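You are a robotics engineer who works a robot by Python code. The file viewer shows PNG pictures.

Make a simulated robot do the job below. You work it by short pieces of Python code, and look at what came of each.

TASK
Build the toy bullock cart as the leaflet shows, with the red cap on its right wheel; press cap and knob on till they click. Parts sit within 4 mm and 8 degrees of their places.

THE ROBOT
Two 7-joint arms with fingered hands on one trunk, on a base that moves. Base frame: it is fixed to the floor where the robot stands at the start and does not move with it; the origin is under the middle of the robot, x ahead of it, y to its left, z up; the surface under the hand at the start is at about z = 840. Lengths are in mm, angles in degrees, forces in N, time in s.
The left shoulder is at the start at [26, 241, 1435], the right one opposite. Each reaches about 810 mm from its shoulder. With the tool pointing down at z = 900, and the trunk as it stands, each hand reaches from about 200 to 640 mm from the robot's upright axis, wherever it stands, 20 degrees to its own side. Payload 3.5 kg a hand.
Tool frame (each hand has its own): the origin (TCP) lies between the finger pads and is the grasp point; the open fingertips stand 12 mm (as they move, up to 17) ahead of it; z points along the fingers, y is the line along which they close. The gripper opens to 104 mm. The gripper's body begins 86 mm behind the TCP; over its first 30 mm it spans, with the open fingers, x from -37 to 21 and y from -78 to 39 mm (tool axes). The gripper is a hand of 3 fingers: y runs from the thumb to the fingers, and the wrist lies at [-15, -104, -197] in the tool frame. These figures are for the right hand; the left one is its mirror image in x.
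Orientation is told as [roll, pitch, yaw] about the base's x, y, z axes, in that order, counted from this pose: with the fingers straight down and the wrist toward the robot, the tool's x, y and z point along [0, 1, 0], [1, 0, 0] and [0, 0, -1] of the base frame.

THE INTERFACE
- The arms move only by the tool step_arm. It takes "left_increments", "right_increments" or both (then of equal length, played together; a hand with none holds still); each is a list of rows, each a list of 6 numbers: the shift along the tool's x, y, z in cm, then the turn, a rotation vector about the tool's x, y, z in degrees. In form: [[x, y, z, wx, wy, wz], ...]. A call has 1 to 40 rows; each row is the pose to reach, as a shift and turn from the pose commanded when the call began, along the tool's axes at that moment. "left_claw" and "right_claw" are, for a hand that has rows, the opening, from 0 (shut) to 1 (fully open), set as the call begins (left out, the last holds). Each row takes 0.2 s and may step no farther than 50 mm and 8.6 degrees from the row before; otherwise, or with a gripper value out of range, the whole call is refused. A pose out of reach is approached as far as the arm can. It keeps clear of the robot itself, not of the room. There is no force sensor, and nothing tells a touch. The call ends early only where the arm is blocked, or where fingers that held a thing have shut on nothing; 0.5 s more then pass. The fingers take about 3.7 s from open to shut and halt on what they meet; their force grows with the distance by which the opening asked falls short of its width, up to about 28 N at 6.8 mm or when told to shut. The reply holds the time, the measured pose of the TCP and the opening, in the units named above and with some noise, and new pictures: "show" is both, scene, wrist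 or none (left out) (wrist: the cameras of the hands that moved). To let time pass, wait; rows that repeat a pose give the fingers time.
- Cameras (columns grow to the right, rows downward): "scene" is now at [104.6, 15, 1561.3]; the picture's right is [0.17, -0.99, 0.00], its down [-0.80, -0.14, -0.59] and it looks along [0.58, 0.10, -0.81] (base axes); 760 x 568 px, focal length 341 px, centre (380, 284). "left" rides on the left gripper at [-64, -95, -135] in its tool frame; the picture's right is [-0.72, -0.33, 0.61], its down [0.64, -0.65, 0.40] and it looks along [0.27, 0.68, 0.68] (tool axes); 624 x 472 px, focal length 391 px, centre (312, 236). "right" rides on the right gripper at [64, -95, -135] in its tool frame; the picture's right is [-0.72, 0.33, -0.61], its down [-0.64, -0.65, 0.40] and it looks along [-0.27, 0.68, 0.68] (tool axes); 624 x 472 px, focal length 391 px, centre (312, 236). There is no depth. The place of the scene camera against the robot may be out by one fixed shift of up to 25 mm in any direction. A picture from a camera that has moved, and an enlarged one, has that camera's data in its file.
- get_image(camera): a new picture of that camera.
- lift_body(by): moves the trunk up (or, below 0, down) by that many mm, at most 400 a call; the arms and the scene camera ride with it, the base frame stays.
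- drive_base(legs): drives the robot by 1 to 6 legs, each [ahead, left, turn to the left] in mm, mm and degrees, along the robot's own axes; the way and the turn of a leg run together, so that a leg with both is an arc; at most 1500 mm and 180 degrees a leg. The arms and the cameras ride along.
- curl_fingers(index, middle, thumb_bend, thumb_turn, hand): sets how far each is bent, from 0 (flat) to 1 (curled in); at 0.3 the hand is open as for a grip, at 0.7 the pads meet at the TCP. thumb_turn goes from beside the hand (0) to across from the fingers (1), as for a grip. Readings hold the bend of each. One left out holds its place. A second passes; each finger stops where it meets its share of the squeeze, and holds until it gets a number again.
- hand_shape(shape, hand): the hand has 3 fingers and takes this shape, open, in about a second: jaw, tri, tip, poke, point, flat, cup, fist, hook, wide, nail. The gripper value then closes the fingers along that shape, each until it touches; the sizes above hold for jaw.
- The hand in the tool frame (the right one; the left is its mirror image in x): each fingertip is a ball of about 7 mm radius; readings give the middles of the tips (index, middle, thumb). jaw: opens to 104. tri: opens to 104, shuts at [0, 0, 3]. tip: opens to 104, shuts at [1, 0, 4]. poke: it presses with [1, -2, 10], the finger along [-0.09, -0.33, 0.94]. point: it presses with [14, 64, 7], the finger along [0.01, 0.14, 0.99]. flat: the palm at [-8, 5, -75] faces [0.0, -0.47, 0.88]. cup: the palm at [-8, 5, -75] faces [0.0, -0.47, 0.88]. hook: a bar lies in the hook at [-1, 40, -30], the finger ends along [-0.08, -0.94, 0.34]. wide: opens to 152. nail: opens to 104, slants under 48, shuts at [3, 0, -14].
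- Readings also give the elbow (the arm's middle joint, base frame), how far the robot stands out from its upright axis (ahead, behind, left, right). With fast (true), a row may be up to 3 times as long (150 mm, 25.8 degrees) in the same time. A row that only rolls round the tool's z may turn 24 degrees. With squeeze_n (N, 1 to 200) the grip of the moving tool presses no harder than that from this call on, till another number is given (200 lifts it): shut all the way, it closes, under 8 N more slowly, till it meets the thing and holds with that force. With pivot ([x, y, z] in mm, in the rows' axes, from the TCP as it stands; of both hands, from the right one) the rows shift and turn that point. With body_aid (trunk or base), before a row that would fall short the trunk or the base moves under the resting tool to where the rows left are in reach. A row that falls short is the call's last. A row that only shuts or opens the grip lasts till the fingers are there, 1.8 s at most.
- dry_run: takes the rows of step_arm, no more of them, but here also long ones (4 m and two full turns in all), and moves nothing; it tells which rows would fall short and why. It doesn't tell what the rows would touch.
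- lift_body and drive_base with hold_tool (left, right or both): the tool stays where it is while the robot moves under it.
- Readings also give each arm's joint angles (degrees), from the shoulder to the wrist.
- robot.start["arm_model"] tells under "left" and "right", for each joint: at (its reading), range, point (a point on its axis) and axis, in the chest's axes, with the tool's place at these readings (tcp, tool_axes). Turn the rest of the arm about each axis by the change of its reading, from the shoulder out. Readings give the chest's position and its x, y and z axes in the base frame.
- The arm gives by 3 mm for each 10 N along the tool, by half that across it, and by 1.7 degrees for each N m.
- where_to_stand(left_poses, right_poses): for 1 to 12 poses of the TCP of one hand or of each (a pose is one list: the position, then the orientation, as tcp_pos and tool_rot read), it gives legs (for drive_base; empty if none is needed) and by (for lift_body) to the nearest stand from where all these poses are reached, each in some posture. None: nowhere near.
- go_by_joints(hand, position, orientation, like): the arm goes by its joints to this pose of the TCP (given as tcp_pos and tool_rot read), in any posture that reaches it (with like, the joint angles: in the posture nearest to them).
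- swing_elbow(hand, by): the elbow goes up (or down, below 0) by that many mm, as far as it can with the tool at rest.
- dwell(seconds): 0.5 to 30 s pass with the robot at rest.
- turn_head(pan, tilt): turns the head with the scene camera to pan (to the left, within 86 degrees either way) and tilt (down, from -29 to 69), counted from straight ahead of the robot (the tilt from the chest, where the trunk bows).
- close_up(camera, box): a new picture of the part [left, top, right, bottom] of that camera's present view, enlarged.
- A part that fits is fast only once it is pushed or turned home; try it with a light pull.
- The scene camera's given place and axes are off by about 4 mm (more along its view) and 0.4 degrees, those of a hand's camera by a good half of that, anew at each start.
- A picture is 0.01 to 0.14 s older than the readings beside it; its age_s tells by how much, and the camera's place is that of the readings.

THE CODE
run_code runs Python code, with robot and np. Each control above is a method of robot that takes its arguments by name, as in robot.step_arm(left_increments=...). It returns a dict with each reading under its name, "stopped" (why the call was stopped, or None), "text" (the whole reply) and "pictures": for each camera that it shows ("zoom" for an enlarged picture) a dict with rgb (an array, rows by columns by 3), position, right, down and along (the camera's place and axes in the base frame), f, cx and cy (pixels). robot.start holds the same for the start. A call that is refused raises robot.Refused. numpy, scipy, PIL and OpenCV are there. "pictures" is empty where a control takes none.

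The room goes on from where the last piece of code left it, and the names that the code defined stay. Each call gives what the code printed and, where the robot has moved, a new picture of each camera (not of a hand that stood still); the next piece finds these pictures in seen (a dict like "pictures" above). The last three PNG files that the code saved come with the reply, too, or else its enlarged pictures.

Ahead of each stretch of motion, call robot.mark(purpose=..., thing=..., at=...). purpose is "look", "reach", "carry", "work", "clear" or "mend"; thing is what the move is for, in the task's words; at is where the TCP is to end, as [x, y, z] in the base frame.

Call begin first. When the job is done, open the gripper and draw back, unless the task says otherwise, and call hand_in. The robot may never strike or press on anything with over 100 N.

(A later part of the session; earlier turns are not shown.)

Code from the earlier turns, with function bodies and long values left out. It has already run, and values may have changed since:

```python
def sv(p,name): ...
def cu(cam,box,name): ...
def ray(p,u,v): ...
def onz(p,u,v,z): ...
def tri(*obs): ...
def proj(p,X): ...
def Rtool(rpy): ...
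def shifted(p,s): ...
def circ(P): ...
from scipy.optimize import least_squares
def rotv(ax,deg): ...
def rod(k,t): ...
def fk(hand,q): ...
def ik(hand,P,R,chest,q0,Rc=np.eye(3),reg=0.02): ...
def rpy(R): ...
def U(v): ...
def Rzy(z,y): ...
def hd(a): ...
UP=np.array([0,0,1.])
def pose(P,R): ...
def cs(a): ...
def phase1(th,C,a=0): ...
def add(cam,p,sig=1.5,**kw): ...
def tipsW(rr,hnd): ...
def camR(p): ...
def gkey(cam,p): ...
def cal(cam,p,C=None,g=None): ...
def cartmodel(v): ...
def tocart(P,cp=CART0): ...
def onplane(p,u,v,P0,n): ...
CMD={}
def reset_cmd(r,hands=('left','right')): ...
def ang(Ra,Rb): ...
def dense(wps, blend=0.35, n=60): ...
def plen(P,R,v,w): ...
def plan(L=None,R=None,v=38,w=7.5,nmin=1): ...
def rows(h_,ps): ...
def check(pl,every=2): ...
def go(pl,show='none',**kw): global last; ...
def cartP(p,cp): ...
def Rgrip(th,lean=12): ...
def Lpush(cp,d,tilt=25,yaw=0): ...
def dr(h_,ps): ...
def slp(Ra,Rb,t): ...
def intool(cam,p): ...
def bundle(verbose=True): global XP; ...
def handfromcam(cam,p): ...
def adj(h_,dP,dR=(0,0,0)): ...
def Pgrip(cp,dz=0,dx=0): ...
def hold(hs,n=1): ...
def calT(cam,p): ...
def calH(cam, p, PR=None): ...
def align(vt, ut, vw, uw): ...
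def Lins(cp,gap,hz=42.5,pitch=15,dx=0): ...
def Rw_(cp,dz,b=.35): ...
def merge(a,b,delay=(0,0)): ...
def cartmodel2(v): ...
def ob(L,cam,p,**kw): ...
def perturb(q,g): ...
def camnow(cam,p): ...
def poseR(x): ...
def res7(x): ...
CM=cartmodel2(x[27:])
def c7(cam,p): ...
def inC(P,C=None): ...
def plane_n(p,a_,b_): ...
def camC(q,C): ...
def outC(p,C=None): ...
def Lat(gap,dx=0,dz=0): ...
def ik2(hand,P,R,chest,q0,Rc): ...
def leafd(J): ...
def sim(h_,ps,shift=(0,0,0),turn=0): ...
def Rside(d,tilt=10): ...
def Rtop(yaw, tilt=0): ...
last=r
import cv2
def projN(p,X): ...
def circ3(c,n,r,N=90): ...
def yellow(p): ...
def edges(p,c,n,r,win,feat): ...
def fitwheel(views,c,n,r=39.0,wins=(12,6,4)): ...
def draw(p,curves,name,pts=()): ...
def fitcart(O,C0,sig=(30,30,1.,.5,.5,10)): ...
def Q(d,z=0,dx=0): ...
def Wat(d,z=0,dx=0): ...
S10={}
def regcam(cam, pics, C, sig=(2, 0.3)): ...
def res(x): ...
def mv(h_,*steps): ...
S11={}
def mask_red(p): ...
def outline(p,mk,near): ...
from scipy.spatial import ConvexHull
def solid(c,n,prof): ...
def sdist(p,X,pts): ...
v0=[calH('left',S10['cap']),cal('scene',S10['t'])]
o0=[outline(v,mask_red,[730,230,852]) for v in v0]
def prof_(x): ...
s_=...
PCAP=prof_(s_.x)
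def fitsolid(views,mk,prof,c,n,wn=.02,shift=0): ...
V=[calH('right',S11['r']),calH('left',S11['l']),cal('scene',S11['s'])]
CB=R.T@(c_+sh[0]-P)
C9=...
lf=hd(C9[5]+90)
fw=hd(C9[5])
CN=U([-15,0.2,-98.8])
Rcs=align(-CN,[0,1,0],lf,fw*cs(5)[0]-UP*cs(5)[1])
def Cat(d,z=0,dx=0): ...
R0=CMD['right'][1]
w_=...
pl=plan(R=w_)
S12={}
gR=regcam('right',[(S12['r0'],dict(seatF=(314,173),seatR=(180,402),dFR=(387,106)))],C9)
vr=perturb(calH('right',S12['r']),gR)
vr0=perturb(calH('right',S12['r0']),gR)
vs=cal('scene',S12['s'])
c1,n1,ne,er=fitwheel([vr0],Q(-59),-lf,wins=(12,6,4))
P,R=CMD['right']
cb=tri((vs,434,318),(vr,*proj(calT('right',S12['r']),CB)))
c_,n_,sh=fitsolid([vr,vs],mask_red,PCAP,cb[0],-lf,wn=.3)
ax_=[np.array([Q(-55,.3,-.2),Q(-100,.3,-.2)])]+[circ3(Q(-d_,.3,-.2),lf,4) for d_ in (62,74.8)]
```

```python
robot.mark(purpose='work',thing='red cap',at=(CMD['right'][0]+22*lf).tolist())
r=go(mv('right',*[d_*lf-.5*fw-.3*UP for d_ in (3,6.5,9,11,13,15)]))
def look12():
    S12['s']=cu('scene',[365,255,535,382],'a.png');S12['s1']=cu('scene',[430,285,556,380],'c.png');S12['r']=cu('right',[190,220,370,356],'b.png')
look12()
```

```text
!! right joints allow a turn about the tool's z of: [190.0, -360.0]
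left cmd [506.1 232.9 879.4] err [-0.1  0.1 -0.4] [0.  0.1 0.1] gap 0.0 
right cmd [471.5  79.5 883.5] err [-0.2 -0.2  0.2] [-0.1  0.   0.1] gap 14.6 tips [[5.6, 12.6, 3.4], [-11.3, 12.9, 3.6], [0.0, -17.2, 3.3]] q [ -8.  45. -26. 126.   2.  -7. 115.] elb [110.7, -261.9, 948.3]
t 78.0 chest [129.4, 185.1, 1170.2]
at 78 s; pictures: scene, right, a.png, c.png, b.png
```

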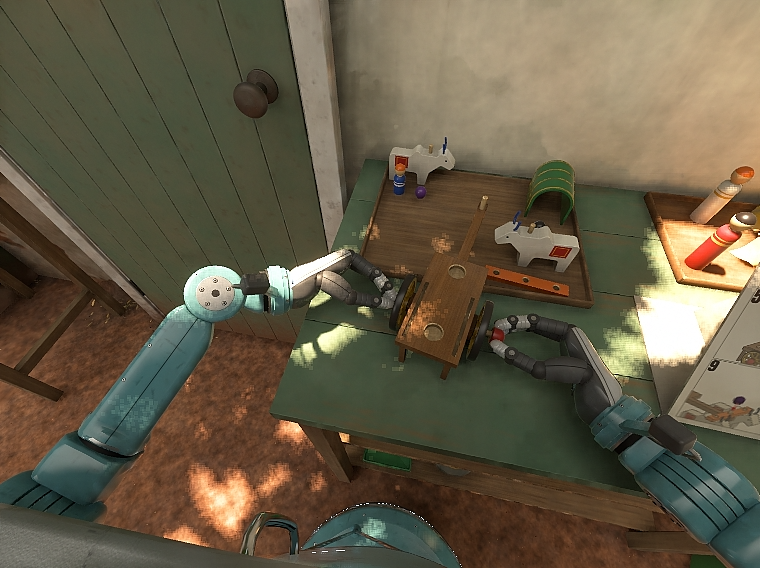

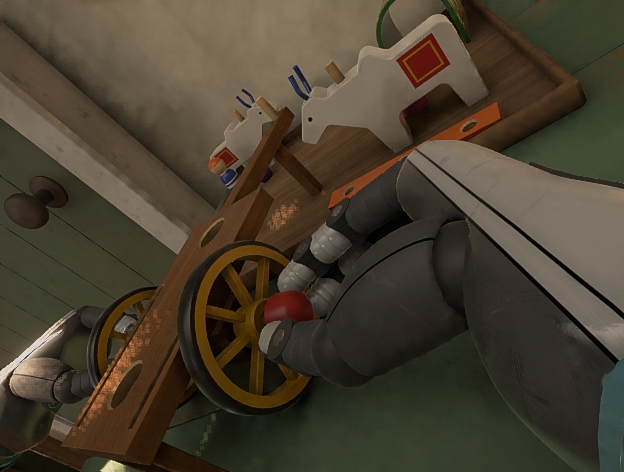

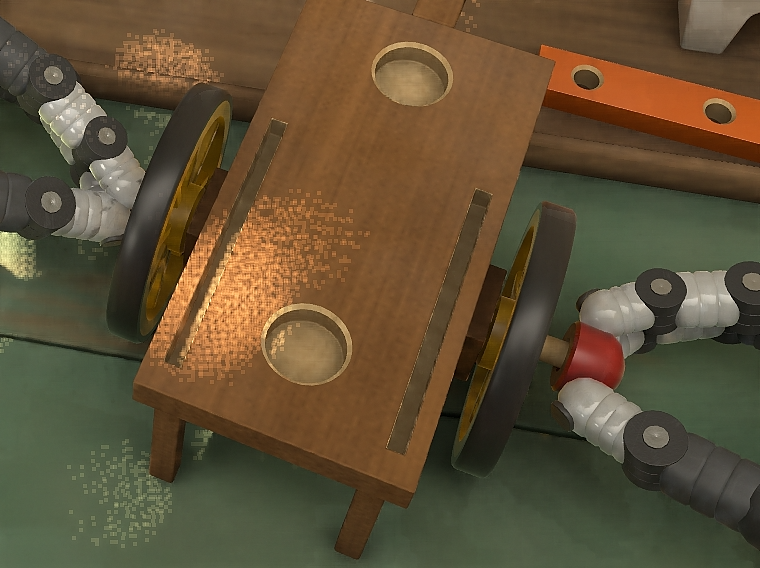

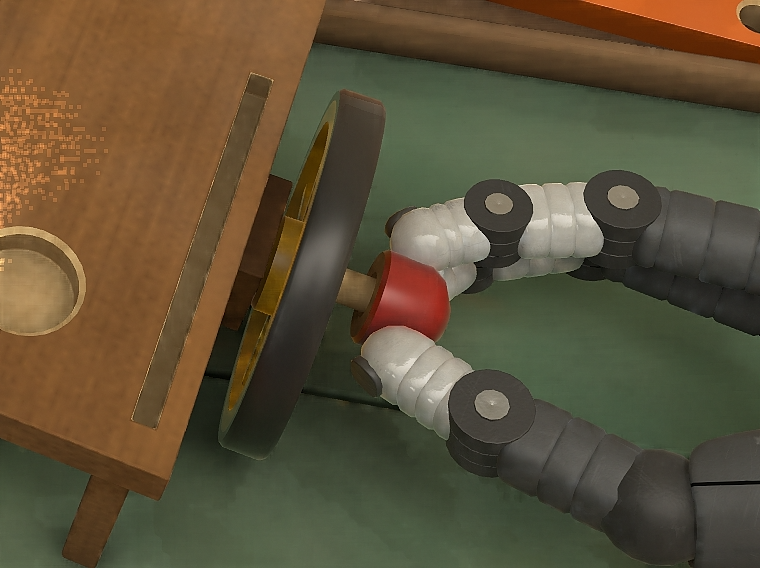

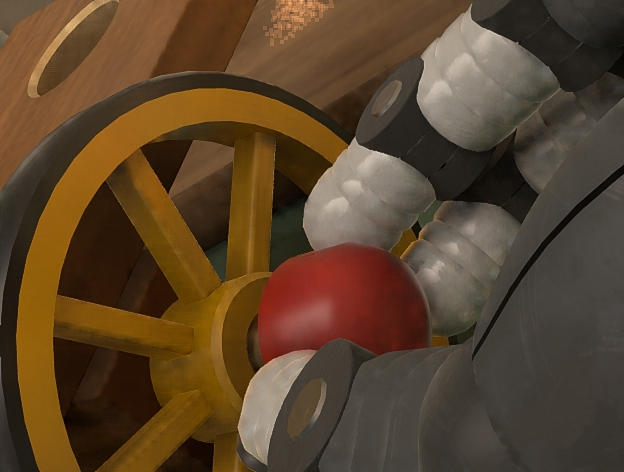

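```python
PR0=CMD['right'][0].copy();PL0=CMD['left'][0].copy()
pl={**mv('right',*[d_*lf for d_ in (1,3,5,7,9,10.5,11)]),**mv('left',*[-d_*lf for d_ in (0,0,.5,1.2,2,2.7,3)])}
r=go(pl,squeeze_n=20)
look12()
```

```text
!! left joints allow a turn about the tool's z of: [170.0, -160.0]
!! right joints allow a turn about the tool's z of: [190.0, -360.0]
left cmd [505.3 230.  879.4] err [ 2.   2.8 -0.2] [-0.1 -0.   0.3] gap 0.0 tips [[-5.9, 3.7, 3.9], [11.0, 4.2, 3.3], [0.2, -6.0, 1.7]] q [ 10.  21. -14. 111.  77. -52.  23.] elb [181.6, 527.2, 885.6]
right cmd [474.3  90.1 883.5] err [-0.  -3.3 -0.3] [-0.2  0.1  0.2] gap 12.7 tips [[7.3, 10.6, 4.3], [-12.8, 12.3, 2.9], [1.2, -14.2, 2.4]] q [ -7.  44. -27. 126.   2.  -9. 115.] elb [111.2, -260.2, 943.5]
t 79.8 chest [129.3, 185.2, 1170.2]
at 80 s; pictures: scene, right, a.png, c.png, b.png
```

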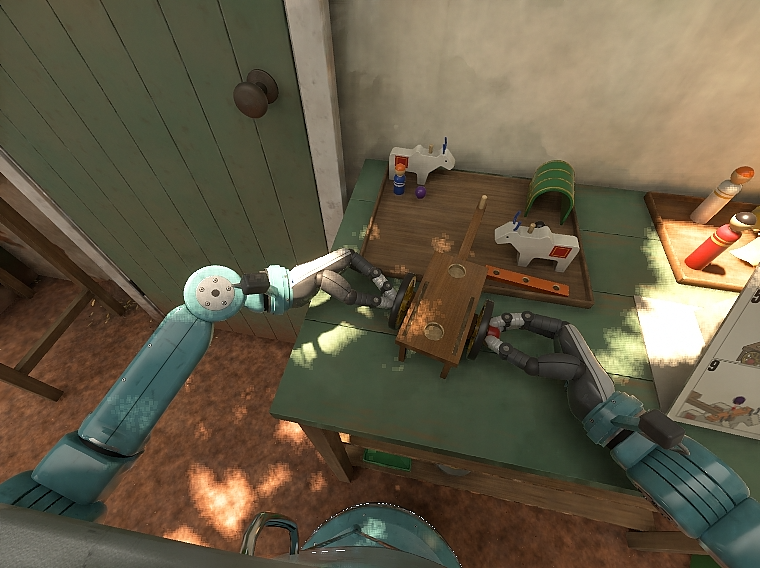

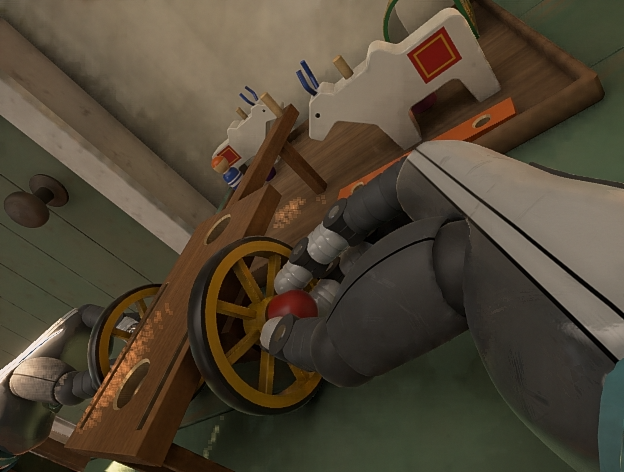

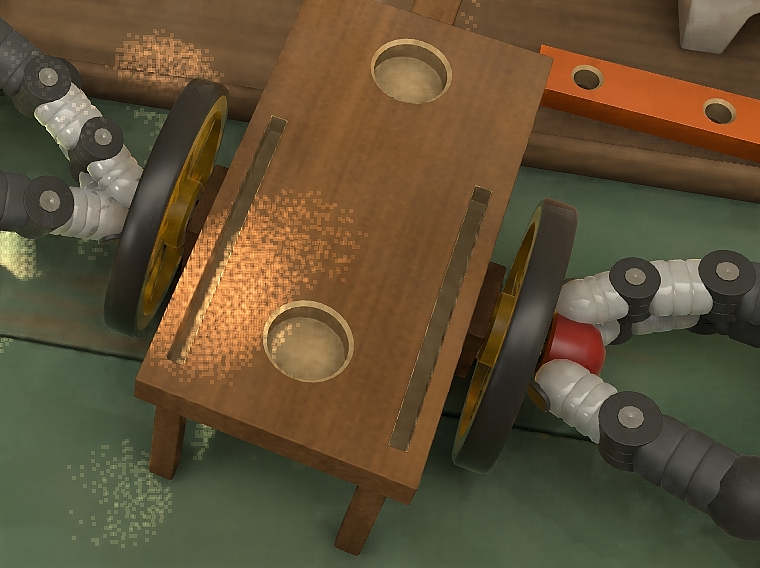

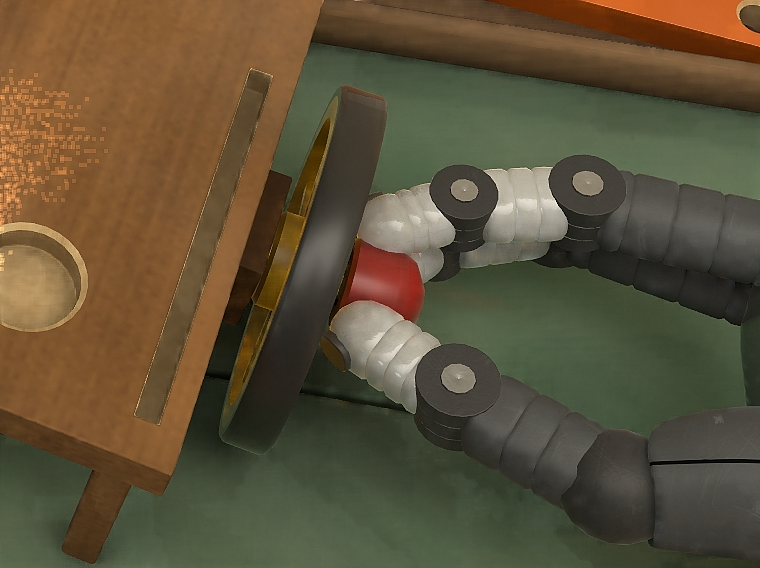

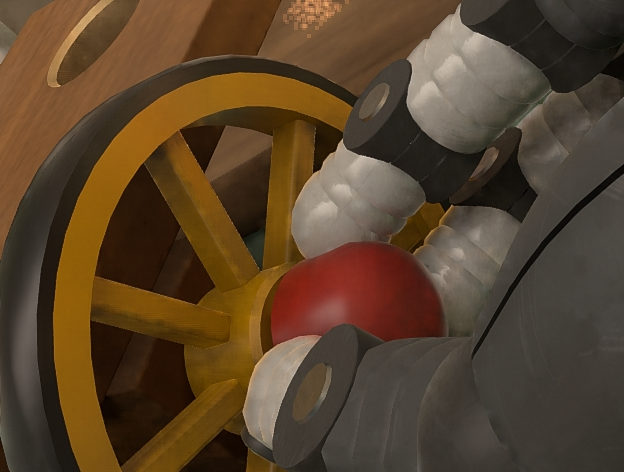

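```python
S12a=dict(S12)
pl={**mv('right',*[d_*lf-.15*d_*fw for d_ in (1.5,3,4,4.5)]),**mv('left',*[-d_*lf-.15*d_*fw for d_ in (1.2,2.4,3.3,3.7)])}
r=go(pl,squeeze_n=26)
look12()
```

```text
!! left joints allow a turn about the tool's z of: [170.0, -160.0]
!! right joints allow a turn about the tool's z of: [190.0, -360.0]
left cmd [503.8 226.5 879.4] err [3.6 5.8 0. ] [-0.  -0.1  0.5] gap 0.0 tips [[-7.0, 3.1, 2.5], [11.0, 4.2, 3.3], [0.2, -6.0, 1.7]] q [ 10.  21. -14. 111.  76. -52.  23.] elb [181.6, 527.2, 885.6]
right cmd [474.8  94.6 883.5] err [-0.4 -5.7  0.2] [-0.2  0.2  0.1] gap 10.6 tips [[10.8, 8.8, 2.8], [-10.0, 12.1, 3.0], [-0.5, -14.1, 1.4]] q [ -7.  43. -28. 126.   2.  -9. 114.] elb [112.1, -254.7, 942.0]
t 81.1 chest [129.3, 185.2, 1170.2]
at 81 s; pictures: scene, a.png, c.png, b.png
```

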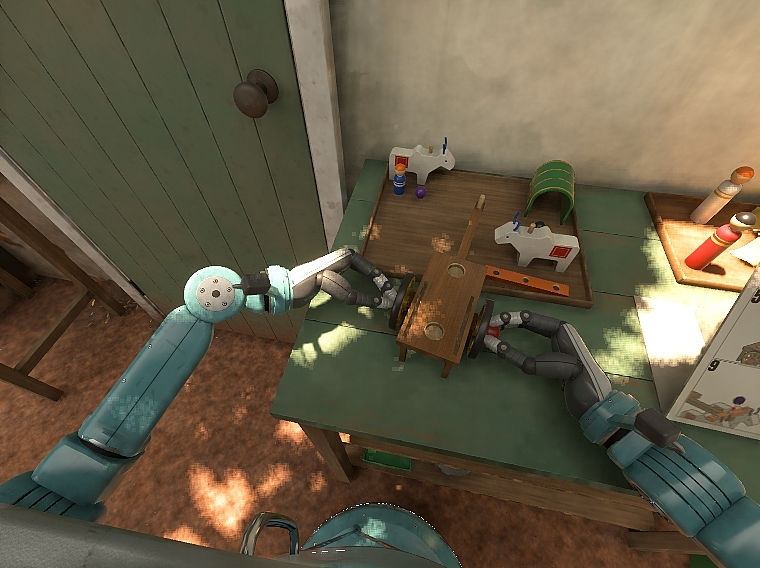

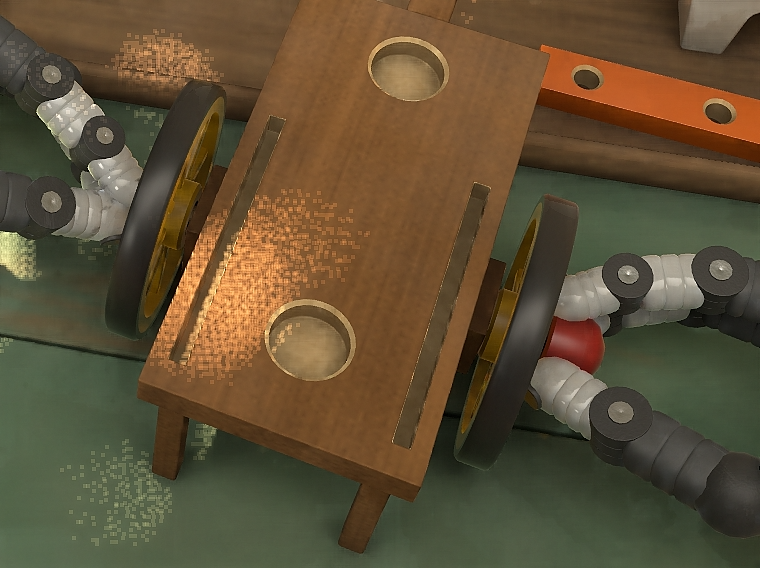

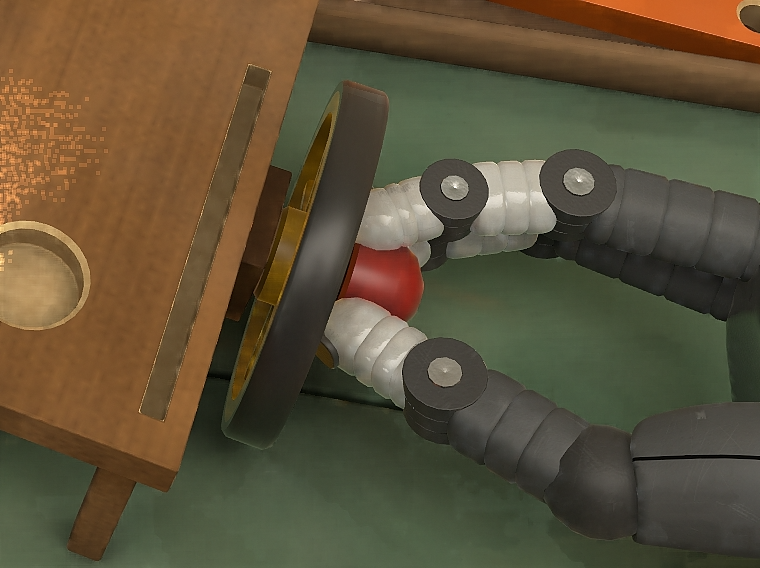

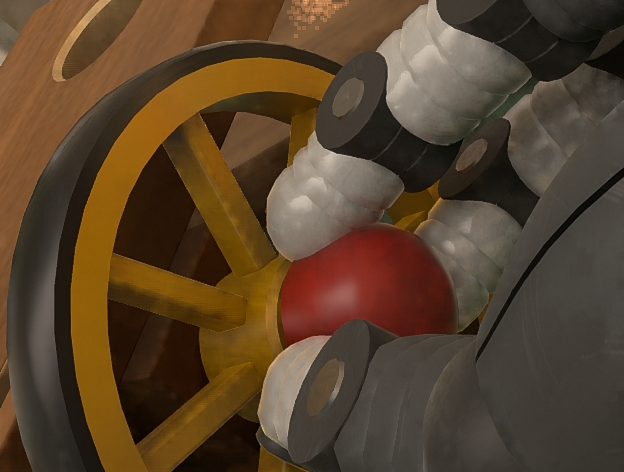

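```python
S12b=dict(S12)
pl={**mv('right',*[-d_*lf for d_ in (3,6,8,9.5,11,12.5,13)]),**mv('left',*[d_*lf+.15*min(d_,7)*fw for d_ in (3,6,8,10,11,12,12)])}
r=go(pl,squeeze_n=12)
look12()
```

```text
!! left joints allow a turn about the tool's z of: [170.0, -160.0]
!! right joints allow a turn about the tool's z of: [190.0, -360.0]
left cmd [507.9 237.9 879.4] err [ 0.2  0.1 -0.2] [-0.1 -0.  -0. ] gap 0.0 tips [[-5.5, 5.4, 4.1], [11.0, 4.2, 3.3], [1.0, -4.9, 2.3]] q [ 10.  22. -14. 110.  78. -53.  22.] elb [184.4, 530.4, 885.4]
right cmd [471.5  82.1 883.5] err [0.2 0.3 1.2] [-0.1  0.   0.2] gap 11.8 tips [[5.9, 12.1, 3.5], [-10.7, 12.6, 4.1], [2.3, -16.7, 3.4]] q [ -8.  45. -26. 126.   3.  -8. 114.] elb [107.8, -258.0, 947.3]
t 83.0 chest [129.3, 185.2, 1170.2]
at 83 s; pictures: scene, right, left, a.png, c.png, b.png
```

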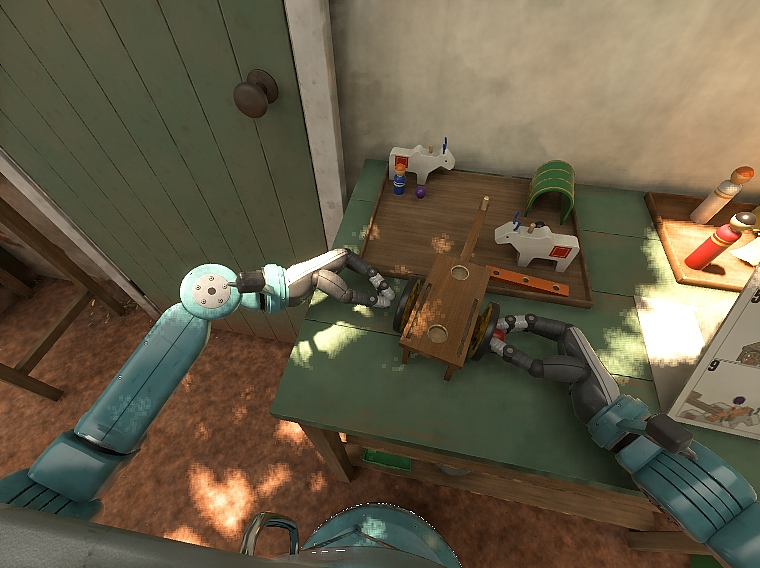

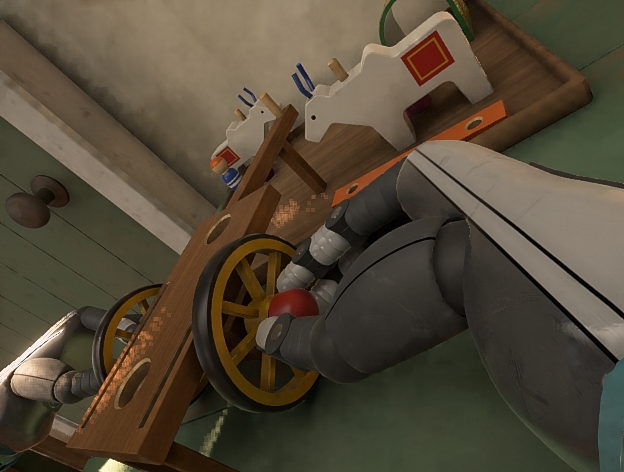

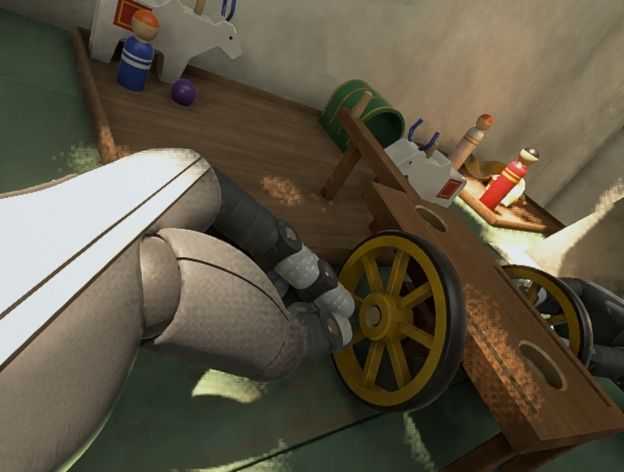

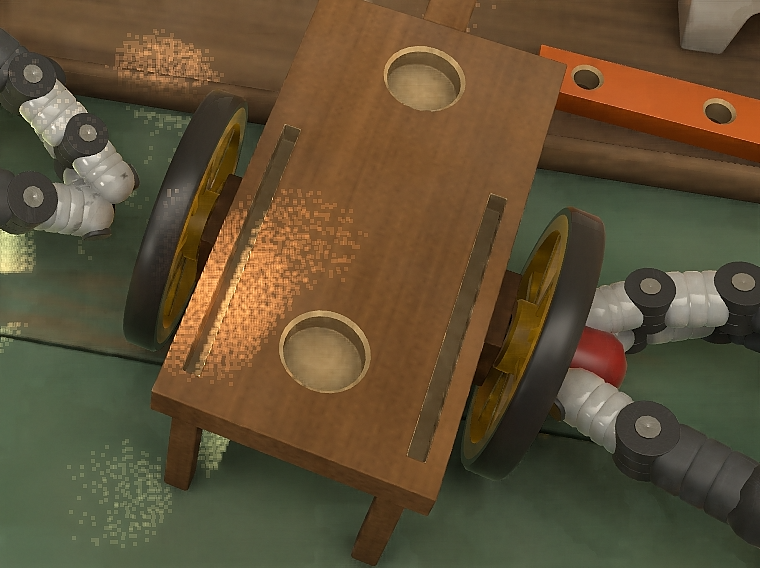

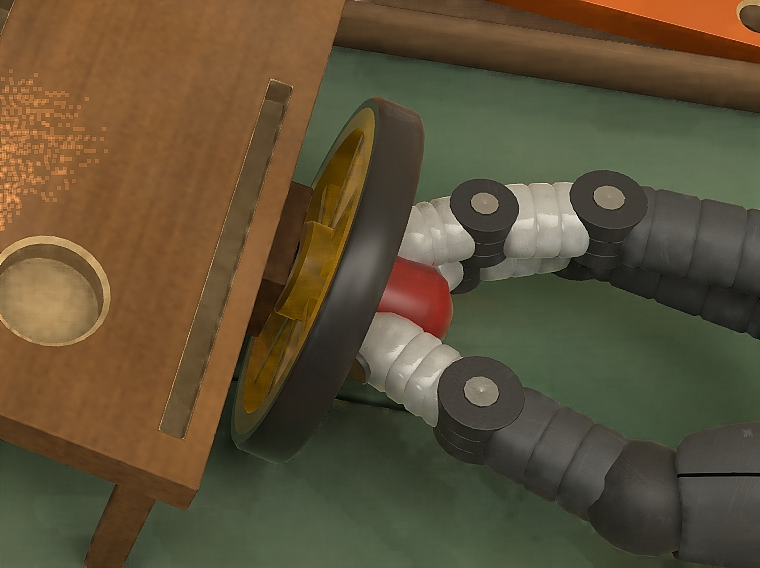

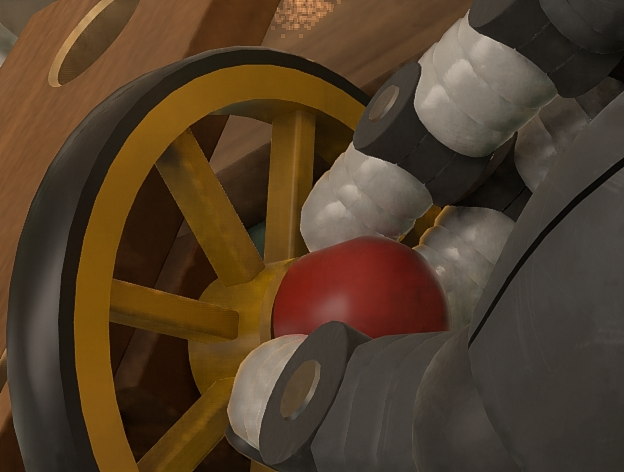

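```python
sN=cal('scene',seen['scene'])
for z in (50,150,250,350,500): print(z,circ([onz(sN,*uv,z) for uv in [(306,542),(335,515),(385,503),(430,522),(459,560)]]))
print('leg',onz(sN,347,483,0),onz(sN,353,468,0),'shelf',[onz(sN,450,478,z)[0] for z in (200,250,300)])
cu('scene',[270,420,500,568],'a.png')
def Ltop(yaw,tilt=0,pitch=0):
    # tilt>0: hand leans to its index side (left hand -x); pitch>0: leans to the thumb side
    return Rtool([0,0,yaw])@rotv([0,1,0],tilt)@rotv([1,0,0],-pitch)
print(Ltop(-90,30)[:,2]*100,Ltop(0,0,10)[:,2]*100)
A=lambda *p:np.array(p,float)
LP=[(A(555,140,960),Ltop(-60)),(A(555,140,907),Ltop(-104,-10)),(A(480,110,905),Ltop(-180,-10))]
print('cart by left');sim('left',LP)
for sh,tu in (((0,-70,0),-18),((0,-40,0),-22),((0,0,0),-28)):
    print(sh,tu)
    sim('left',[(A(600,260,960),Ltop(-90,40)),(A(791,251,880),Ltop(-90,15)),(A(480,110,935),Ltop(-60,15)),(A(685,8,875),Ltop(-90,10)),(A(480,210,930),Ltop(-60,10)),(A(797,-30,895),Ltop(-101,25)),(A(480,190,945),Ltop(0,25)),(A(826,235,895),Ltop(0,0)),(A(526,10,890),Ltop(0)),(A(643,5,895),Ltop(0)),(A(540,5,990),Ltop(-90)),(A(434,10,890),Ltop(-179)),(A(597,28,960),Ltop(-90)),(A(597,28,855),Ltop(-9)),(A(781,209,858),Ltop(-20))],sh,tu)
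```

```text
50 (array([ 57.8, 178.3]), np.float64(264.1743180658757))
150 (array([ 72.5, 180.2]), np.float64(242.76757354206498))
250 (array([ 87.3, 182.1]), np.float64(221.36082901825475))
350 (array([102.1, 183.9]), np.float64(199.95408449444386))
500 (array([124.3, 186.8]), np.float64(167.84396770872806))
leg [357.9 327.9   0. ] [403.8 317.6   0. ] shelf [np.float64(397.6379907982274), np.float64(390.3787066758641), np.float64(383.1194225535008)]
[ 50.    0.  -86.6] [ 17.4   0.  -98.5]
cart by left
   [555. 140. 960.] q [ 68  12 -54 101  54 -84  10] 0.0 elb [ 415.  465. 1028.] wr [ 516.  238. 1157.] leaf 370 table 157
   [555. 140. 907.] q [ 77   6 -65  64  95 -83 -49] 0.0 elb [ 435.  429. 1066.] wr [ 628.  229. 1099.] leaf 357 table 221
   [480. 110. 905.] q [  90  -22  -91   36  112 -110 -114] 2.5 elb [ 415.  286. 1126.] wr [ 583.   64. 1098.] leaf 221 table 246
(0, -70, 0) -18
   [600. 260. 960.] q [ -2  57  15 141  64 -65 -47] 0.0 elb [ 323.  562. 1005.] wr [ 485.  364. 1121.] leaf 488 table 159
   [791. 251. 880.] q [ 56  37 -20  66  73 -81 -75] 0.0 elb [ 489.  423. 1018.] wr [ 754.  356. 1074.] leaf 484 table 190
   [480. 110. 935.] q [  61   36  -60  143   41 -102   37] 25.5 elb [ 497.  401. 1019.] wr [ 423.  158. 1136.] leaf 311 table 170
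   [685.   8. 875.] q [ 70  27 -62  82  71 -62 -31] 0.0 elb [ 521.  350. 1043.] wr [ 666.  112. 1072.] leaf 259 table 204
   [480. 210. 930.] q [ 65  75 -63 143  67 -64  21] 48.2 elb [ 421.  561. 1121.] wr [ 481.  288. 1131.] leaf 280 table 204
   [797. -30. 895.] q [ 80  12 -62  44  83 -54 -72] 0.0 elb [ 533.  264. 1083.] wr [ 748.   86. 1080.] leaf 275 table 230
   [480. 190. 945.] q [ 121   20 -119  143   77 -104  130] 0.7 elb [ 533.  307. 1266.] wr [ 376.  119. 1130.] leaf 251 table 177
   [826. 235. 895.] q [ 102   46 -110   79   61  -53   66] 0.0 elb [ 526.  434. 1170.] wr [ 721.  250. 1092.] leaf 324 table 253
   [526.  10. 890.] q [ 108   10 -115  118   58  -89  131] 0.0 elb [ 540.  250. 1204.] wr [ 421.   25. 1087.] leaf 192 table 248
   [643.   5. 895.] q [ 106   16 -112   98   56  -78  109] 0.0 elb [ 546.  282. 1191.] wr [ 538.   20. 1092.] leaf 174 table 249
   [540.   5. 990.] q [ 112   36 -102  112   97  -45    3] 0.0 elb [ 537.  387. 1220.] wr [ 555.  109. 1187.] leaf 196 table 272
   [434.  10. 890.] q [ 91  15 -95  93 119 -80 -88] 0.0 elb [ 543.  274. 1123.] wr [ 539.   -3. 1087.] leaf 152 table 248
   [597.  28. 960.] q [104  39 -99 102 101 -48 -13] 0.0 elb [ 537.  401. 1185.] wr [ 612.  132. 1157.] leaf 177 table 262
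   [597.  28. 855.] q [  89   25 -102  111   39  -85  102] 0.0 elb [ 545.  328. 1114.] wr [ 496.   59. 1052.] leaf 203 table 213
   [781. 209. 858.] q [  94   51 -104   87   58  -44   52] 0.0 elb [ 513.  459. 1143.] wr [ 688.  259. 1055.] leaf 245 table 214
(0, -40, 0) -22
   [600. 260. 960.] q [ -4  55  19 143  63 -67 -45] 10.5 elb [350. 573. 999.] wr [ 499.  370. 1121.] leaf 491 table 167
   [791. 251. 880.] q [ 50  40 -16  74  72 -80 -69] 0.0 elb [ 498.  446. 1007.] wr [ 754.  356. 1074.] leaf 484 table 190
   [480. 110. 935.] q [  65   34  -65  143   40 -106   44] 26.3 elb [ 530.  386. 1028.] wr [ 419.  153. 1136.] leaf 308 table 173
   [685.   8. 875.] q [ 72  31 -67  85  71 -58 -25] 0.0 elb [ 546.  365. 1054.] wr [ 666.  112. 1072.] leaf 259 table 213
   [480. 210. 930.] q [ 78  73 -76 143  67 -65  29] 59.1 elb [ 473.  554. 1133.] wr [ 496.  275. 1134.] leaf 280 table 215
   [797. -30. 895.] q [ 83  18 -72  50  88 -49 -64] 0.0 elb [ 556.  289. 1092.] wr [ 748.   86. 1080.] leaf 275 table 241
   [480. 190. 945.] q [ 126   15 -121  142   83  -99  135] 0.0 elb [ 540.  284. 1287.] wr [ 376.  120. 1130.] leaf 251 table 206
   [826. 235. 895.] q [ 104   50 -111   84   58  -55   72] 0.0 elb [ 546.  452. 1174.] wr [ 721.  250. 1092.] leaf 324 table 253
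   [526.  10. 890.] q [ 109    9 -115  116   60  -89  134] 0.0 elb [ 552.  241. 1208.] wr [ 421.   25. 1087.] leaf 192 table 248
   [643.   5. 895.] q [ 106   17 -113   98   57  -80  112] 0.0 elb [ 563.  280. 1193.] wr [ 538.   20. 1092.] leaf 174 table 249
   [540.   5. 990.] q [ 113   37 -103  113   93  -45    9] 0.0 elb [ 559.  387. 1225.] wr [ 555.  109. 1187.] leaf 196 table 272
   [434.  10. 890.] q [ 91  16 -95  93 119 -78 -85] 0.0 elb [ 560.  274. 1122.] wr [ 539.   -3. 1087.] leaf 152 table 248
   [597.  28. 960.] q [104  41 -99 105  97 -47  -7] 0.0 elb [ 560.  406. 1186.] wr [ 612.  132. 1157.] leaf 177 table 262
   [597.  28. 855.] q [  91   25 -103  111   41  -87  107] 0.0 elb [ 565.  322. 1119.] wr [ 496.   59. 1052.] leaf 203 table 213
   [781. 209. 858.] q [  96   54 -107   93   54  -46   59] 0.0 elb [ 535.  474. 1149.] wr [ 688.  259. 1055.] leaf 245 table 214
(0, 0, 0) -28
   [600. 260. 960.] q [ -2  45  24 143  64 -78 -48] 31.7 elb [386. 556. 961.] wr [ 528.  378. 1123.] leaf 497 table 168
   [791. 251. 880.] q [ 40  42  -6  84  69 -82 -63] 0.0 elb [512. 466. 989.] wr [ 754.  356. 1074.] leaf 484 table 184
   [480. 110. 935.] q [  69   32  -71  143   39 -110   54] 26.8 elb [ 569.  360. 1040.] wr [ 413.  148. 1135.] leaf 305 table 170
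   [685.   8. 875.] q [ 76  37 -74  89  71 -54 -15] 0.0 elb [ 581.  379. 1073.] wr [ 666.  112. 1072.] leaf 259 table 227
   [480. 210. 930.] q [ 95  68 -93 143  66 -68  42] 72.5 elb [ 542.  527. 1155.] wr [ 508.  250. 1139.] leaf 280 table 231
   [797. -30. 895.] q [ 88  25 -86  58  93 -41 -54] 0.0 elb [ 590.  314. 1114.] wr [ 748.   86. 1080.] leaf 275 table 241
   [480. 190. 945.] q [ 128   11 -122  141   89  -96  141] 0.0 elb [ 549.  259. 1301.] wr [ 375.  120. 1130.] leaf 251 table 244
   [826. 235. 895.] q [ 105   56 -112   92   55  -59   79] 0.0 elb [ 573.  472. 1175.] wr [ 721.  250. 1092.] leaf 324 table 253
   [526.  10. 890.] q [ 110    8 -116  115   63  -90  138] 0.0 elb [ 567.  229. 1211.] wr [ 421.   25. 1087.] leaf 192 table 248
   [643.   5. 895.] q [ 107   18 -114   99   59  -82  117] 0.0 elb [ 585.  275. 1197.] wr [ 538.   20. 1092.] leaf 174 table 249
   [540.   5. 990.] q [ 115   38 -105  116   88  -44   18] 0.0 elb [ 589.  384. 1231.] wr [ 555.  109. 1187.] leaf 196 table 272
   [434.  10. 890.] q [ 91  17 -95  93 119 -75 -81] 0.0 elb [ 582.  271. 1124.] wr [ 539.   -3. 1087.] leaf 152 table 248
   [597.  28. 960.] q [ 105   44 -100  108   91  -46    2] 0.0 elb [ 591.  410. 1188.] wr [ 612.  132. 1157.] leaf 177 table 262
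   [597.  28. 855.] q [  93   25 -106  111   43  -88  113] 0.0 elb [ 592.  310. 1131.] wr [ 496.   59. 1052.] leaf 203 table 213
   [781. 209. 858.] q [ 100   59 -112   99   50  -48   68] 0.0 elb [ 565.  488. 1159.] wr [ 688.  259. 1055.] leaf 245 table 214
at 83 s; pictures: a.png
```

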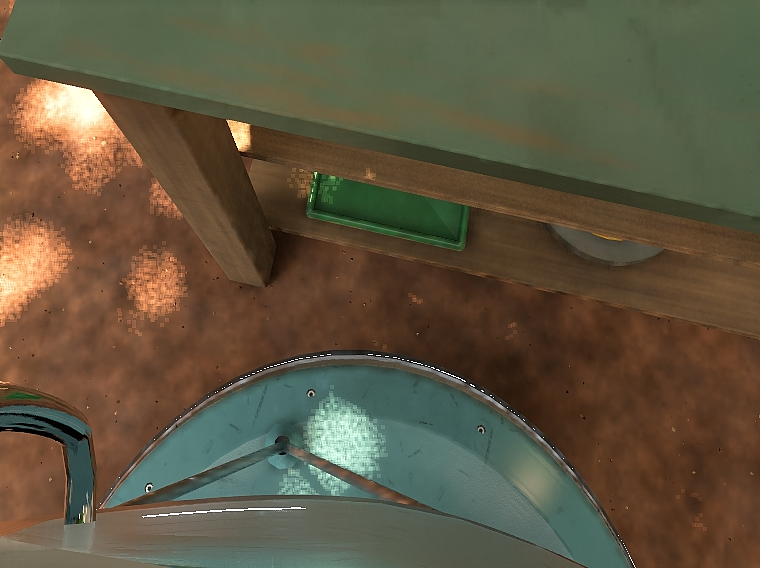

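```python
vs=cal('scene',S12['s'])
C9=fitcart([(vs,dict(dRL=(151,390),dRR=(435,500),dFR=(567,66),seatR=(325,351),seatF=(425,78),slLf=(284,125),slLfi=(301,129),slRf=(490,194),slRfo=(507,198),slRr=(408,457),slRro=(427,463),slLr=(183,372),slLri=(200,378)))],C9)
CPa=np.array([C9[0],C9[1],C9[5]]);lf=hd(C9[5]+90);fw=hd(C9[5])
def Rg(cp,dz=0,b=.35): 
    R=Rgrip(cp[2],7);return (cartP([61,0,59.6+dz],cp)-4*R[:,2],R,b)
dz0=outC([63,0,59.4],C9)[2]-899.6;print(dz0)
P,R=CMD['right']
robot.mark(purpose='clear',thing='red cap',at=(P-22*lf+6*UP).tolist())
r=go(mv('right',0*lf,0*lf,-5*lf,-14*lf+2*UP,-22*lf+8*UP),right_claw=0.4)
w_=[([490,65,950],slp(R,Rg(CPa)[1],.35)),(Rg(CPa,dz0+62)[0]+[-8,-12,0],slp(R,Rg(CPa)[1],.9)),Rg(CPa,dz0+18)]
sim('right',w_+[Rg(CPa,dz0)])
Lw=[([530,290,935],slp(CMD['left'][1],Ltop(-72,10),.25)),([630,290,975],Ltop(-72,10))];sim('left',Lw)
pl=plan(L=Lw,R=w_);print(len(pl['right']));print(robot.dry_run(**{h_+'_increments':rows(h_,ps) for h_,ps in pl.items()})['text'])
for (Pl,Rl),(Pr,Rr) in zip(pl['left'],pl['right']): print(Pl,'R finger',inC(Pr+Rr@[-11,59,4],C9),'thumb',inC(Pr+Rr@[0,-59,3],C9),round(np.linalg.norm(Pl+Rl@[0,25,-35]-Pr-Rr@[0,65,-30])))
```

```text
cart [491.94, 152.94, 842.26, 0.3, -2.09, -13.76] rms 0.97
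4.317637463048982
!! right joints allow a turn about the tool's z of: [190.0, -360.0]
left cmd [507.9 237.9 879.4] err [ 0.2  0.1 -0.3] [-0.1 -0.  -0. ] gap 0.0 
right cmd [466.3  60.7 891.5] err [-1.   0.2  0.6] [-0.2  0.   0.2] gap 41.8 tips [[6.0, 27.6, 3.7], [-10.5, 27.6, 4.1], [1.3, -29.6, 2.3]] q [-12.  49. -22. 128.   5.  -6. 116.] elb [101.1, -276.6, 963.9]
t 85.5 chest [129.4, 185.2, 1170.2]
   [490  65 950] q [ 79  73 -99 125   2   4 125] 0.0 elb [ 254. -336. 1123.] wr [ 419. -135. 1021.] leaf 88 table 94
   [544. 126. 970.] q [ 123   35 -126  102  -37   30  147] 0.0 elb [ 394. -210. 1257.] wr [ 555.   -8. 1148.] leaf 87 table 207
   [552. 138. 926.] q [ 116   29 -123   97  -49   33  148] 0.0 elb [ 417. -181. 1233.] wr [ 565.   28. 1120.] leaf 144 table 281
   [552. 138. 908.] q [ 113   29 -122   97  -52   32  148] 0.0 elb [ 420. -181. 1219.] wr [ 565.   28. 1102.] leaf 134 table 263
   [530 290 935] q [ 26  32 -13 111  82 -67  15] 0.0 elb [251. 580. 927.] wr [ 494.  488. 1032.] leaf 549 table 151
   [630 290 975] q [ 68  29 -44  96  69 -82 -26] 0.0 elb [ 396.  552. 1045.] wr [ 579.  383. 1172.] leaf 514 table 237
17
every row is in reach
left fingertips at the last pose, as now bent (base frame): [[627.0, 283.0, 970.0], [642.0, 290.0, 974.0], [630.0, 295.0, 973.0]]
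right fingertips at the last pose, as now bent (base frame): [[551.0, 167.0, 923.0], [568.0, 163.0, 921.0], [543.0, 110.0, 923.0]]
[510.7 244.6 886.5] R finger [ 58.7 -91.1  38.2] thumb [-57.8 -93.1  59.8] 252
[516.4 257.9 900.7] R finger [ 63.6 -84.8  52.4] thumb [-53.5 -96.5  66.4] 256
[522.  271.2 914.9] R finger [ 67.8 -78.3  66.2] thumb [ -48.4 -100.1   73.3] 259
[528.6 280.4 925.8] R finger [ 71.5 -71.7  79.8] thumb [ -42.6 -103.8   80.7] 257
[536.1 285.1 933. ] R finger [ 74.4 -63.9  91.6] thumb [ -36.1 -106.4   87.1] 249
[544.  287.8 938.6] R finger [ 76.8 -54.3 100.7] thumb [ -28.9 -107.1   91.6] 237
[552.2 289.3 943.2] R finger [ 78.6 -43.4 107.5] thumb [ -21.1 -106.3   94.8] 222
[560.5 289.9 947.1] R finger [ 79.9 -31.7 112.5] thumb [ -12.7 -104.1   97.3] 205
[569.1 290.  950.6] R finger [ 80.7 -19.3 116. ] thumb [  -3.7 -100.8   99.3] 187
[577.6 290.  954. ] R finger [ 81.1  -6.9 118.4] thumb [  5.6 -96.7 101.3] 169
[586.1 290.  957.4] R finger [ 81.1   5.2 120.4] thumb [ 15.3 -92.1 104. ] 152
[594.6 290.  960.8] R finger [ 80.8  16.8 121.8] thumb [ 25.3 -86.9 107.1] 135
[603.1 290.  964.3] R finger [ 80.3  27.9 121.7] thumb [ 35.4 -81.2 109.8] 121
[611.7 290.  967.7] R finger [ 79.4  38.4 119. ] thumb [ 45.4 -74.8 111. ] 108
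[620.2 290.  971.1] R finger [ 78.   48.5 109.9] thumb [ 55.  -67.7 106.7] 98
[626.7 290.  973.7] R finger [75.8 55.8 87.2] thumb [ 61.1 -61.7  88.3] 100
[630. 290. 975.] R finger [74.7 59.4 75.3] thumb [ 64.  -58.6  78.7] 104
at 86 s; pictures: scene, right
```

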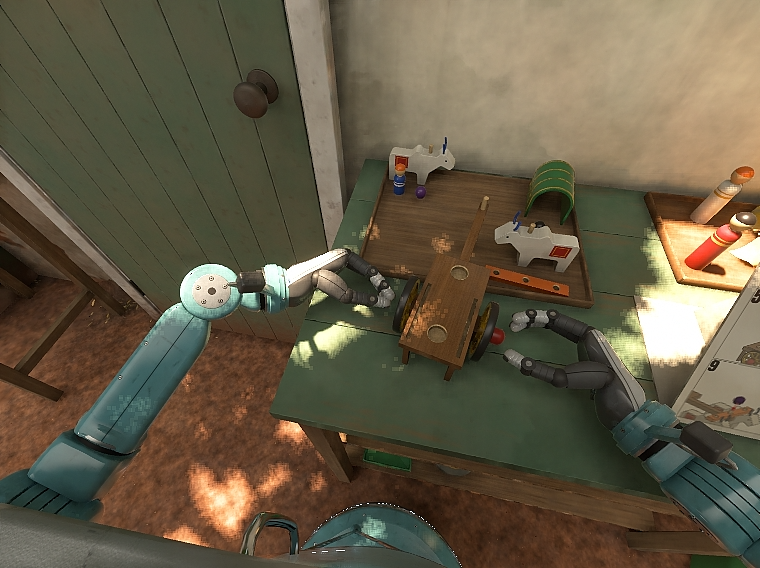

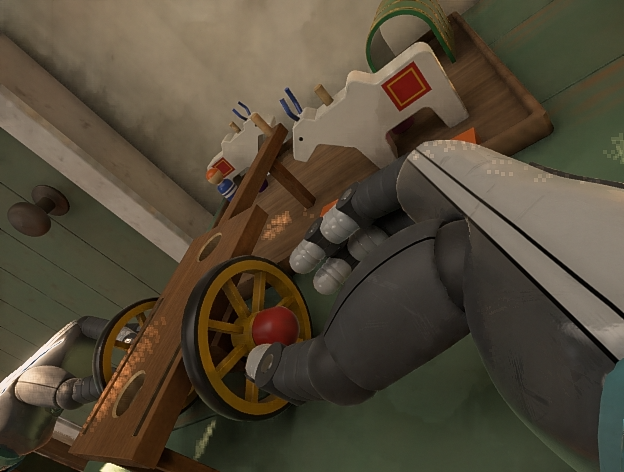

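```python
P,R=CMD['right']
w_=[([488,72,950],slp(R,Rtop(35,0),.32)),([540,135,975],slp(R,Rtop(45,0),.8)),(Rg(CPa,dz0+55)[0]+[0,6,0],slp(Rtop(45),Rg(CPa)[1],.8)),Rg(CPa,dz0+18)]
sim('right',w_+[Rg(CPa,dz0)])
pl=plan(L=Lw,R=w_);print(len(pl['right']));print(robot.dry_run(**{h_+'_increments':rows(h_,ps) for h_,ps in pl.items()})['text'])
q=np.array(last['right_joint angles']);ch=np.array(last['chest position']);Rc=np.array(last['chest axes']).T
for (Pl,Rl),(Pr,Rr) in zip(pl['left'],pl['right']):
    q,er,J=ik('right',Pr,Rr,ch,q,Rc)
    print(np.round(q),round(leafd(J)),np.round(J[5]),'R finger',inC(Pr+Rr@[-11,59,4],C9),'thumb',inC(Pr+Rr@[0,-59,3],C9),round(np.linalg.norm(Pl+Rl@[0,25,-35]-Pr-Rr@[0,65,-30])))
```

```text
[488  72 950] q [ 30  68 -46 138  30 -27  97] 0.0 elb [ 214. -328. 1053.] wr [ 375. -100. 1038.] leaf 108 table 100
   [540 135 975] q [ 74  43 -65 122  61 -63  46] 0.0 elb [ 371. -241. 1079.] wr [ 475.    9. 1148.] leaf 138 table 210
   [552. 144. 963.] q [ 81  33 -67 102  85 -69  -4] 0.0 elb [ 407. -197. 1093.] wr [ 548.   35. 1158.] leaf 111 table 243
   [552. 138. 926.] q [ 76  33 -68  97  89 -67 -16] 0.0 elb [ 401. -195. 1074.] wr [ 565.   28. 1120.] leaf 95 table 235
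   [552. 138. 908.] q [ 75  32 -69  97  88 -66 -17] 0.0 elb [ 398. -195. 1066.] wr [ 565.   28. 1102.] leaf 89 table 227
18
every row is in reach
left fingertips at the last pose, as now bent (base frame): [[627.0, 283.0, 970.0], [642.0, 290.0, 974.0], [630.0, 295.0, 973.0]]
right fingertips at the last pose, as now bent (base frame): [[551.0, 167.0, 923.0], [568.0, 163.0, 921.0], [543.0, 110.0, 923.0]]
[ -9.  52. -24. 130.   5.  -8. 115.] 107 [ 324. -106.  930.] R finger [ 58.9 -91.2  39.6] thumb [-57.5 -91.1  62. ] 252
[ -1.  58. -28. 133.   8. -14. 114.] 112 [ 339. -107.  959.] R finger [ 64.5 -85.   56.3] thumb [-52.7 -90.5  73. ] 255
[ 10.  64. -35. 135.  14. -19. 110.] 118 [ 353. -106.  990.] R finger [ 69.9 -78.6  72.9] thumb [-47.5 -90.2  84.4] 257
[ 23.  67. -42. 137.  23. -23. 102.] 125 [ 368. -102. 1018.] R finger [ 75.  -70.5  87.5] thumb [-41.8 -89.1  94.3] 254
[ 34.  67. -49. 137.  34. -28.  91.] 132 [ 384.  -94. 1042.] R finger [ 80.  -59.4  98.1] thumb [-35.5 -85.9 100.6] 243
[ 43.  65. -53. 136.  42. -34.  81.] 140 [ 400.  -84. 1062.] R finger [ 84.6 -46.2 106. ] thumb [-28.6 -81.3 104.8] 227
[ 51.  61. -56. 134.  48. -40.  73.] 149 [ 416.  -70. 1080.] R finger [ 88.8 -31.7 111.7] thumb [-21.2 -75.6 107.7] 209
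[ 58.  57. -58. 132.  53. -46.  65.] 152 [ 431.  -54. 1097.] R finger [ 92.7 -16.6 116.4] thumb [-13.2 -69.4 110.4] 189
[ 63.  53. -60. 129.  56. -52.  59.] 149 [ 446.  -37. 1114.] R finger [ 96.2  -1.6 120.6] thumb [ -4.9 -63.1 113.7] 168
[ 68.  49. -62. 126.  59. -57.  53.] 144 [ 460.  -19. 1128.] R finger [ 98.9  12.9 123.8] thumb [  3.7 -57.5 116.9] 148
[ 72.  45. -64. 123.  62. -60.  45.] 139 [ 474.   -4. 1140.] R finger [100.1  26.1 125.6] thumb [ 12.5 -53.4 119.4] 129
[ 75.  42. -66. 119.  67. -62.  37.] 133 [ 488.    7. 1148.] R finger [ 99.4  37.4 125.4] thumb [ 21.2 -51.4 120.6] 112
[ 77.  40. -66. 115.  72. -62.  27.] 128 [ 503.   14. 1152.] R finger [ 96.5  45.9 123.3] thumb [ 29.5 -51.9 119.9] 98
[ 78.  38. -67. 111.  77. -63.  17.] 122 [ 518.   19. 1154.] R finger [ 92.2  52.4 120.1] thumb [ 37.9 -53.  118.5] 89
[ 79.  36. -67. 107.  81. -65.   7.] 117 [ 532.   25. 1155.] R finger [ 87.4  58.  116.3] thumb [ 46.6 -53.3 117. ] 84
[ 80.  34. -68. 103.  85. -67.  -3.] 111 [ 546.   31. 1153.] R finger [ 82.1  62.  109. ] thumb [ 55.5 -53.4 112.1] 83
[ 78.  33. -68.  99.  88. -68. -11.] 101 [ 558.   30. 1135.] R finger [77.2 61.2 89.5] thumb [ 61.6 -56.2  93.2] 94
[ 77.  33. -68.  97.  89. -67. -16.] 95 [ 565.   28. 1120.] R finger [74.7 59.4 75.3] thumb [ 64.  -58.6  78.7] 104
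at 86 s; pictures: scene
```

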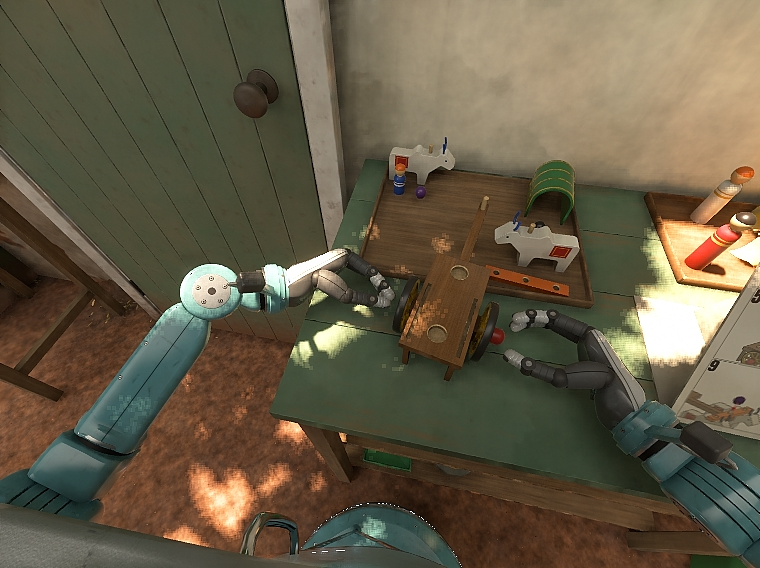

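```python
Lw=[([530,290,935],slp(CMD['left'][1],Ltop(-72,10),.25)),([650,310,975],Ltop(-72,10))]
pl=plan(L=Lw,R=w_[:-1]+[Rg(CPa,dz0+22),Rg(CPa,dz0-.3)])
robot.mark(purpose='reach',thing='cart',at=Rg(CPa,dz0)[0].tolist())
r=go(pl,right_claw=0.95,left_claw=0.32)
S13={}
S13['r']=cu('right',[0,50,560,472],'b.png')
S13['s']=cu('scene',[365,215,535,342],'a.png')
P,R=CMD['right'];tw=[P+R@np.array(t) for t in last['right_fingertips']];print([inC(t,C9) for t in tw])
def deck(C): return [np.array([outC(CM[n],C) for n in ('dRL','dFL','dFR','dRR')]),circ3(outC(CM['seatF'],C),poseR(C)[:,2],12.6),circ3(outC(CM['seatR'],C),poseR(C)[:,2],12.6)]
draw(calH('right',S13['r']),deck(C9),'b.png',tw);draw(cal('scene',S13['s']),deck(C9),'a.png',tw)
print(leafd((Rc@fk('right',last['right_joint angles'])[2].T).T+ch))
```

```text
!! left joints allow a turn about the tool's z of: [90.0, -100.0]
!! right joints allow a turn about the tool's z of: [190.0, -140.0]
left cmd [650. 310. 975.] err [1.1 0.5 1.3] [-0.3  0.4 -0.2] gap 32.4 tips [[-6.3, 23.7, 3.8], [11.0, 24.2, 4.7], [1.0, -24.5, 2.5]] q [ 67.  27. -38.  90.  68. -85. -32.] elb [397.4, 544.2, 1040.8]
right cmd [551.7 138.3 907.6] err [ 0.3 -0.   0.3] [0.  0.  0.3] gap 97.7 tips [[6.3, 51.8, 5.2], [-10.6, 56.0, 3.5], [0.6, -56.7, 1.7]] q [ 81.  34. -78.  97.  93. -60. -18.] elb [404.4, -201.4, 1091.6]
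t 89.8 chest [129.6, 184.9, 1172.9]
[array([56.8, 52.1, 58.6]), array([73.7, 56.3, 57.6]), array([ 63. , -56.4,  61.8])]
93.39218364697719
at 90 s; pictures: scene, right, left, b.png, a.png
```

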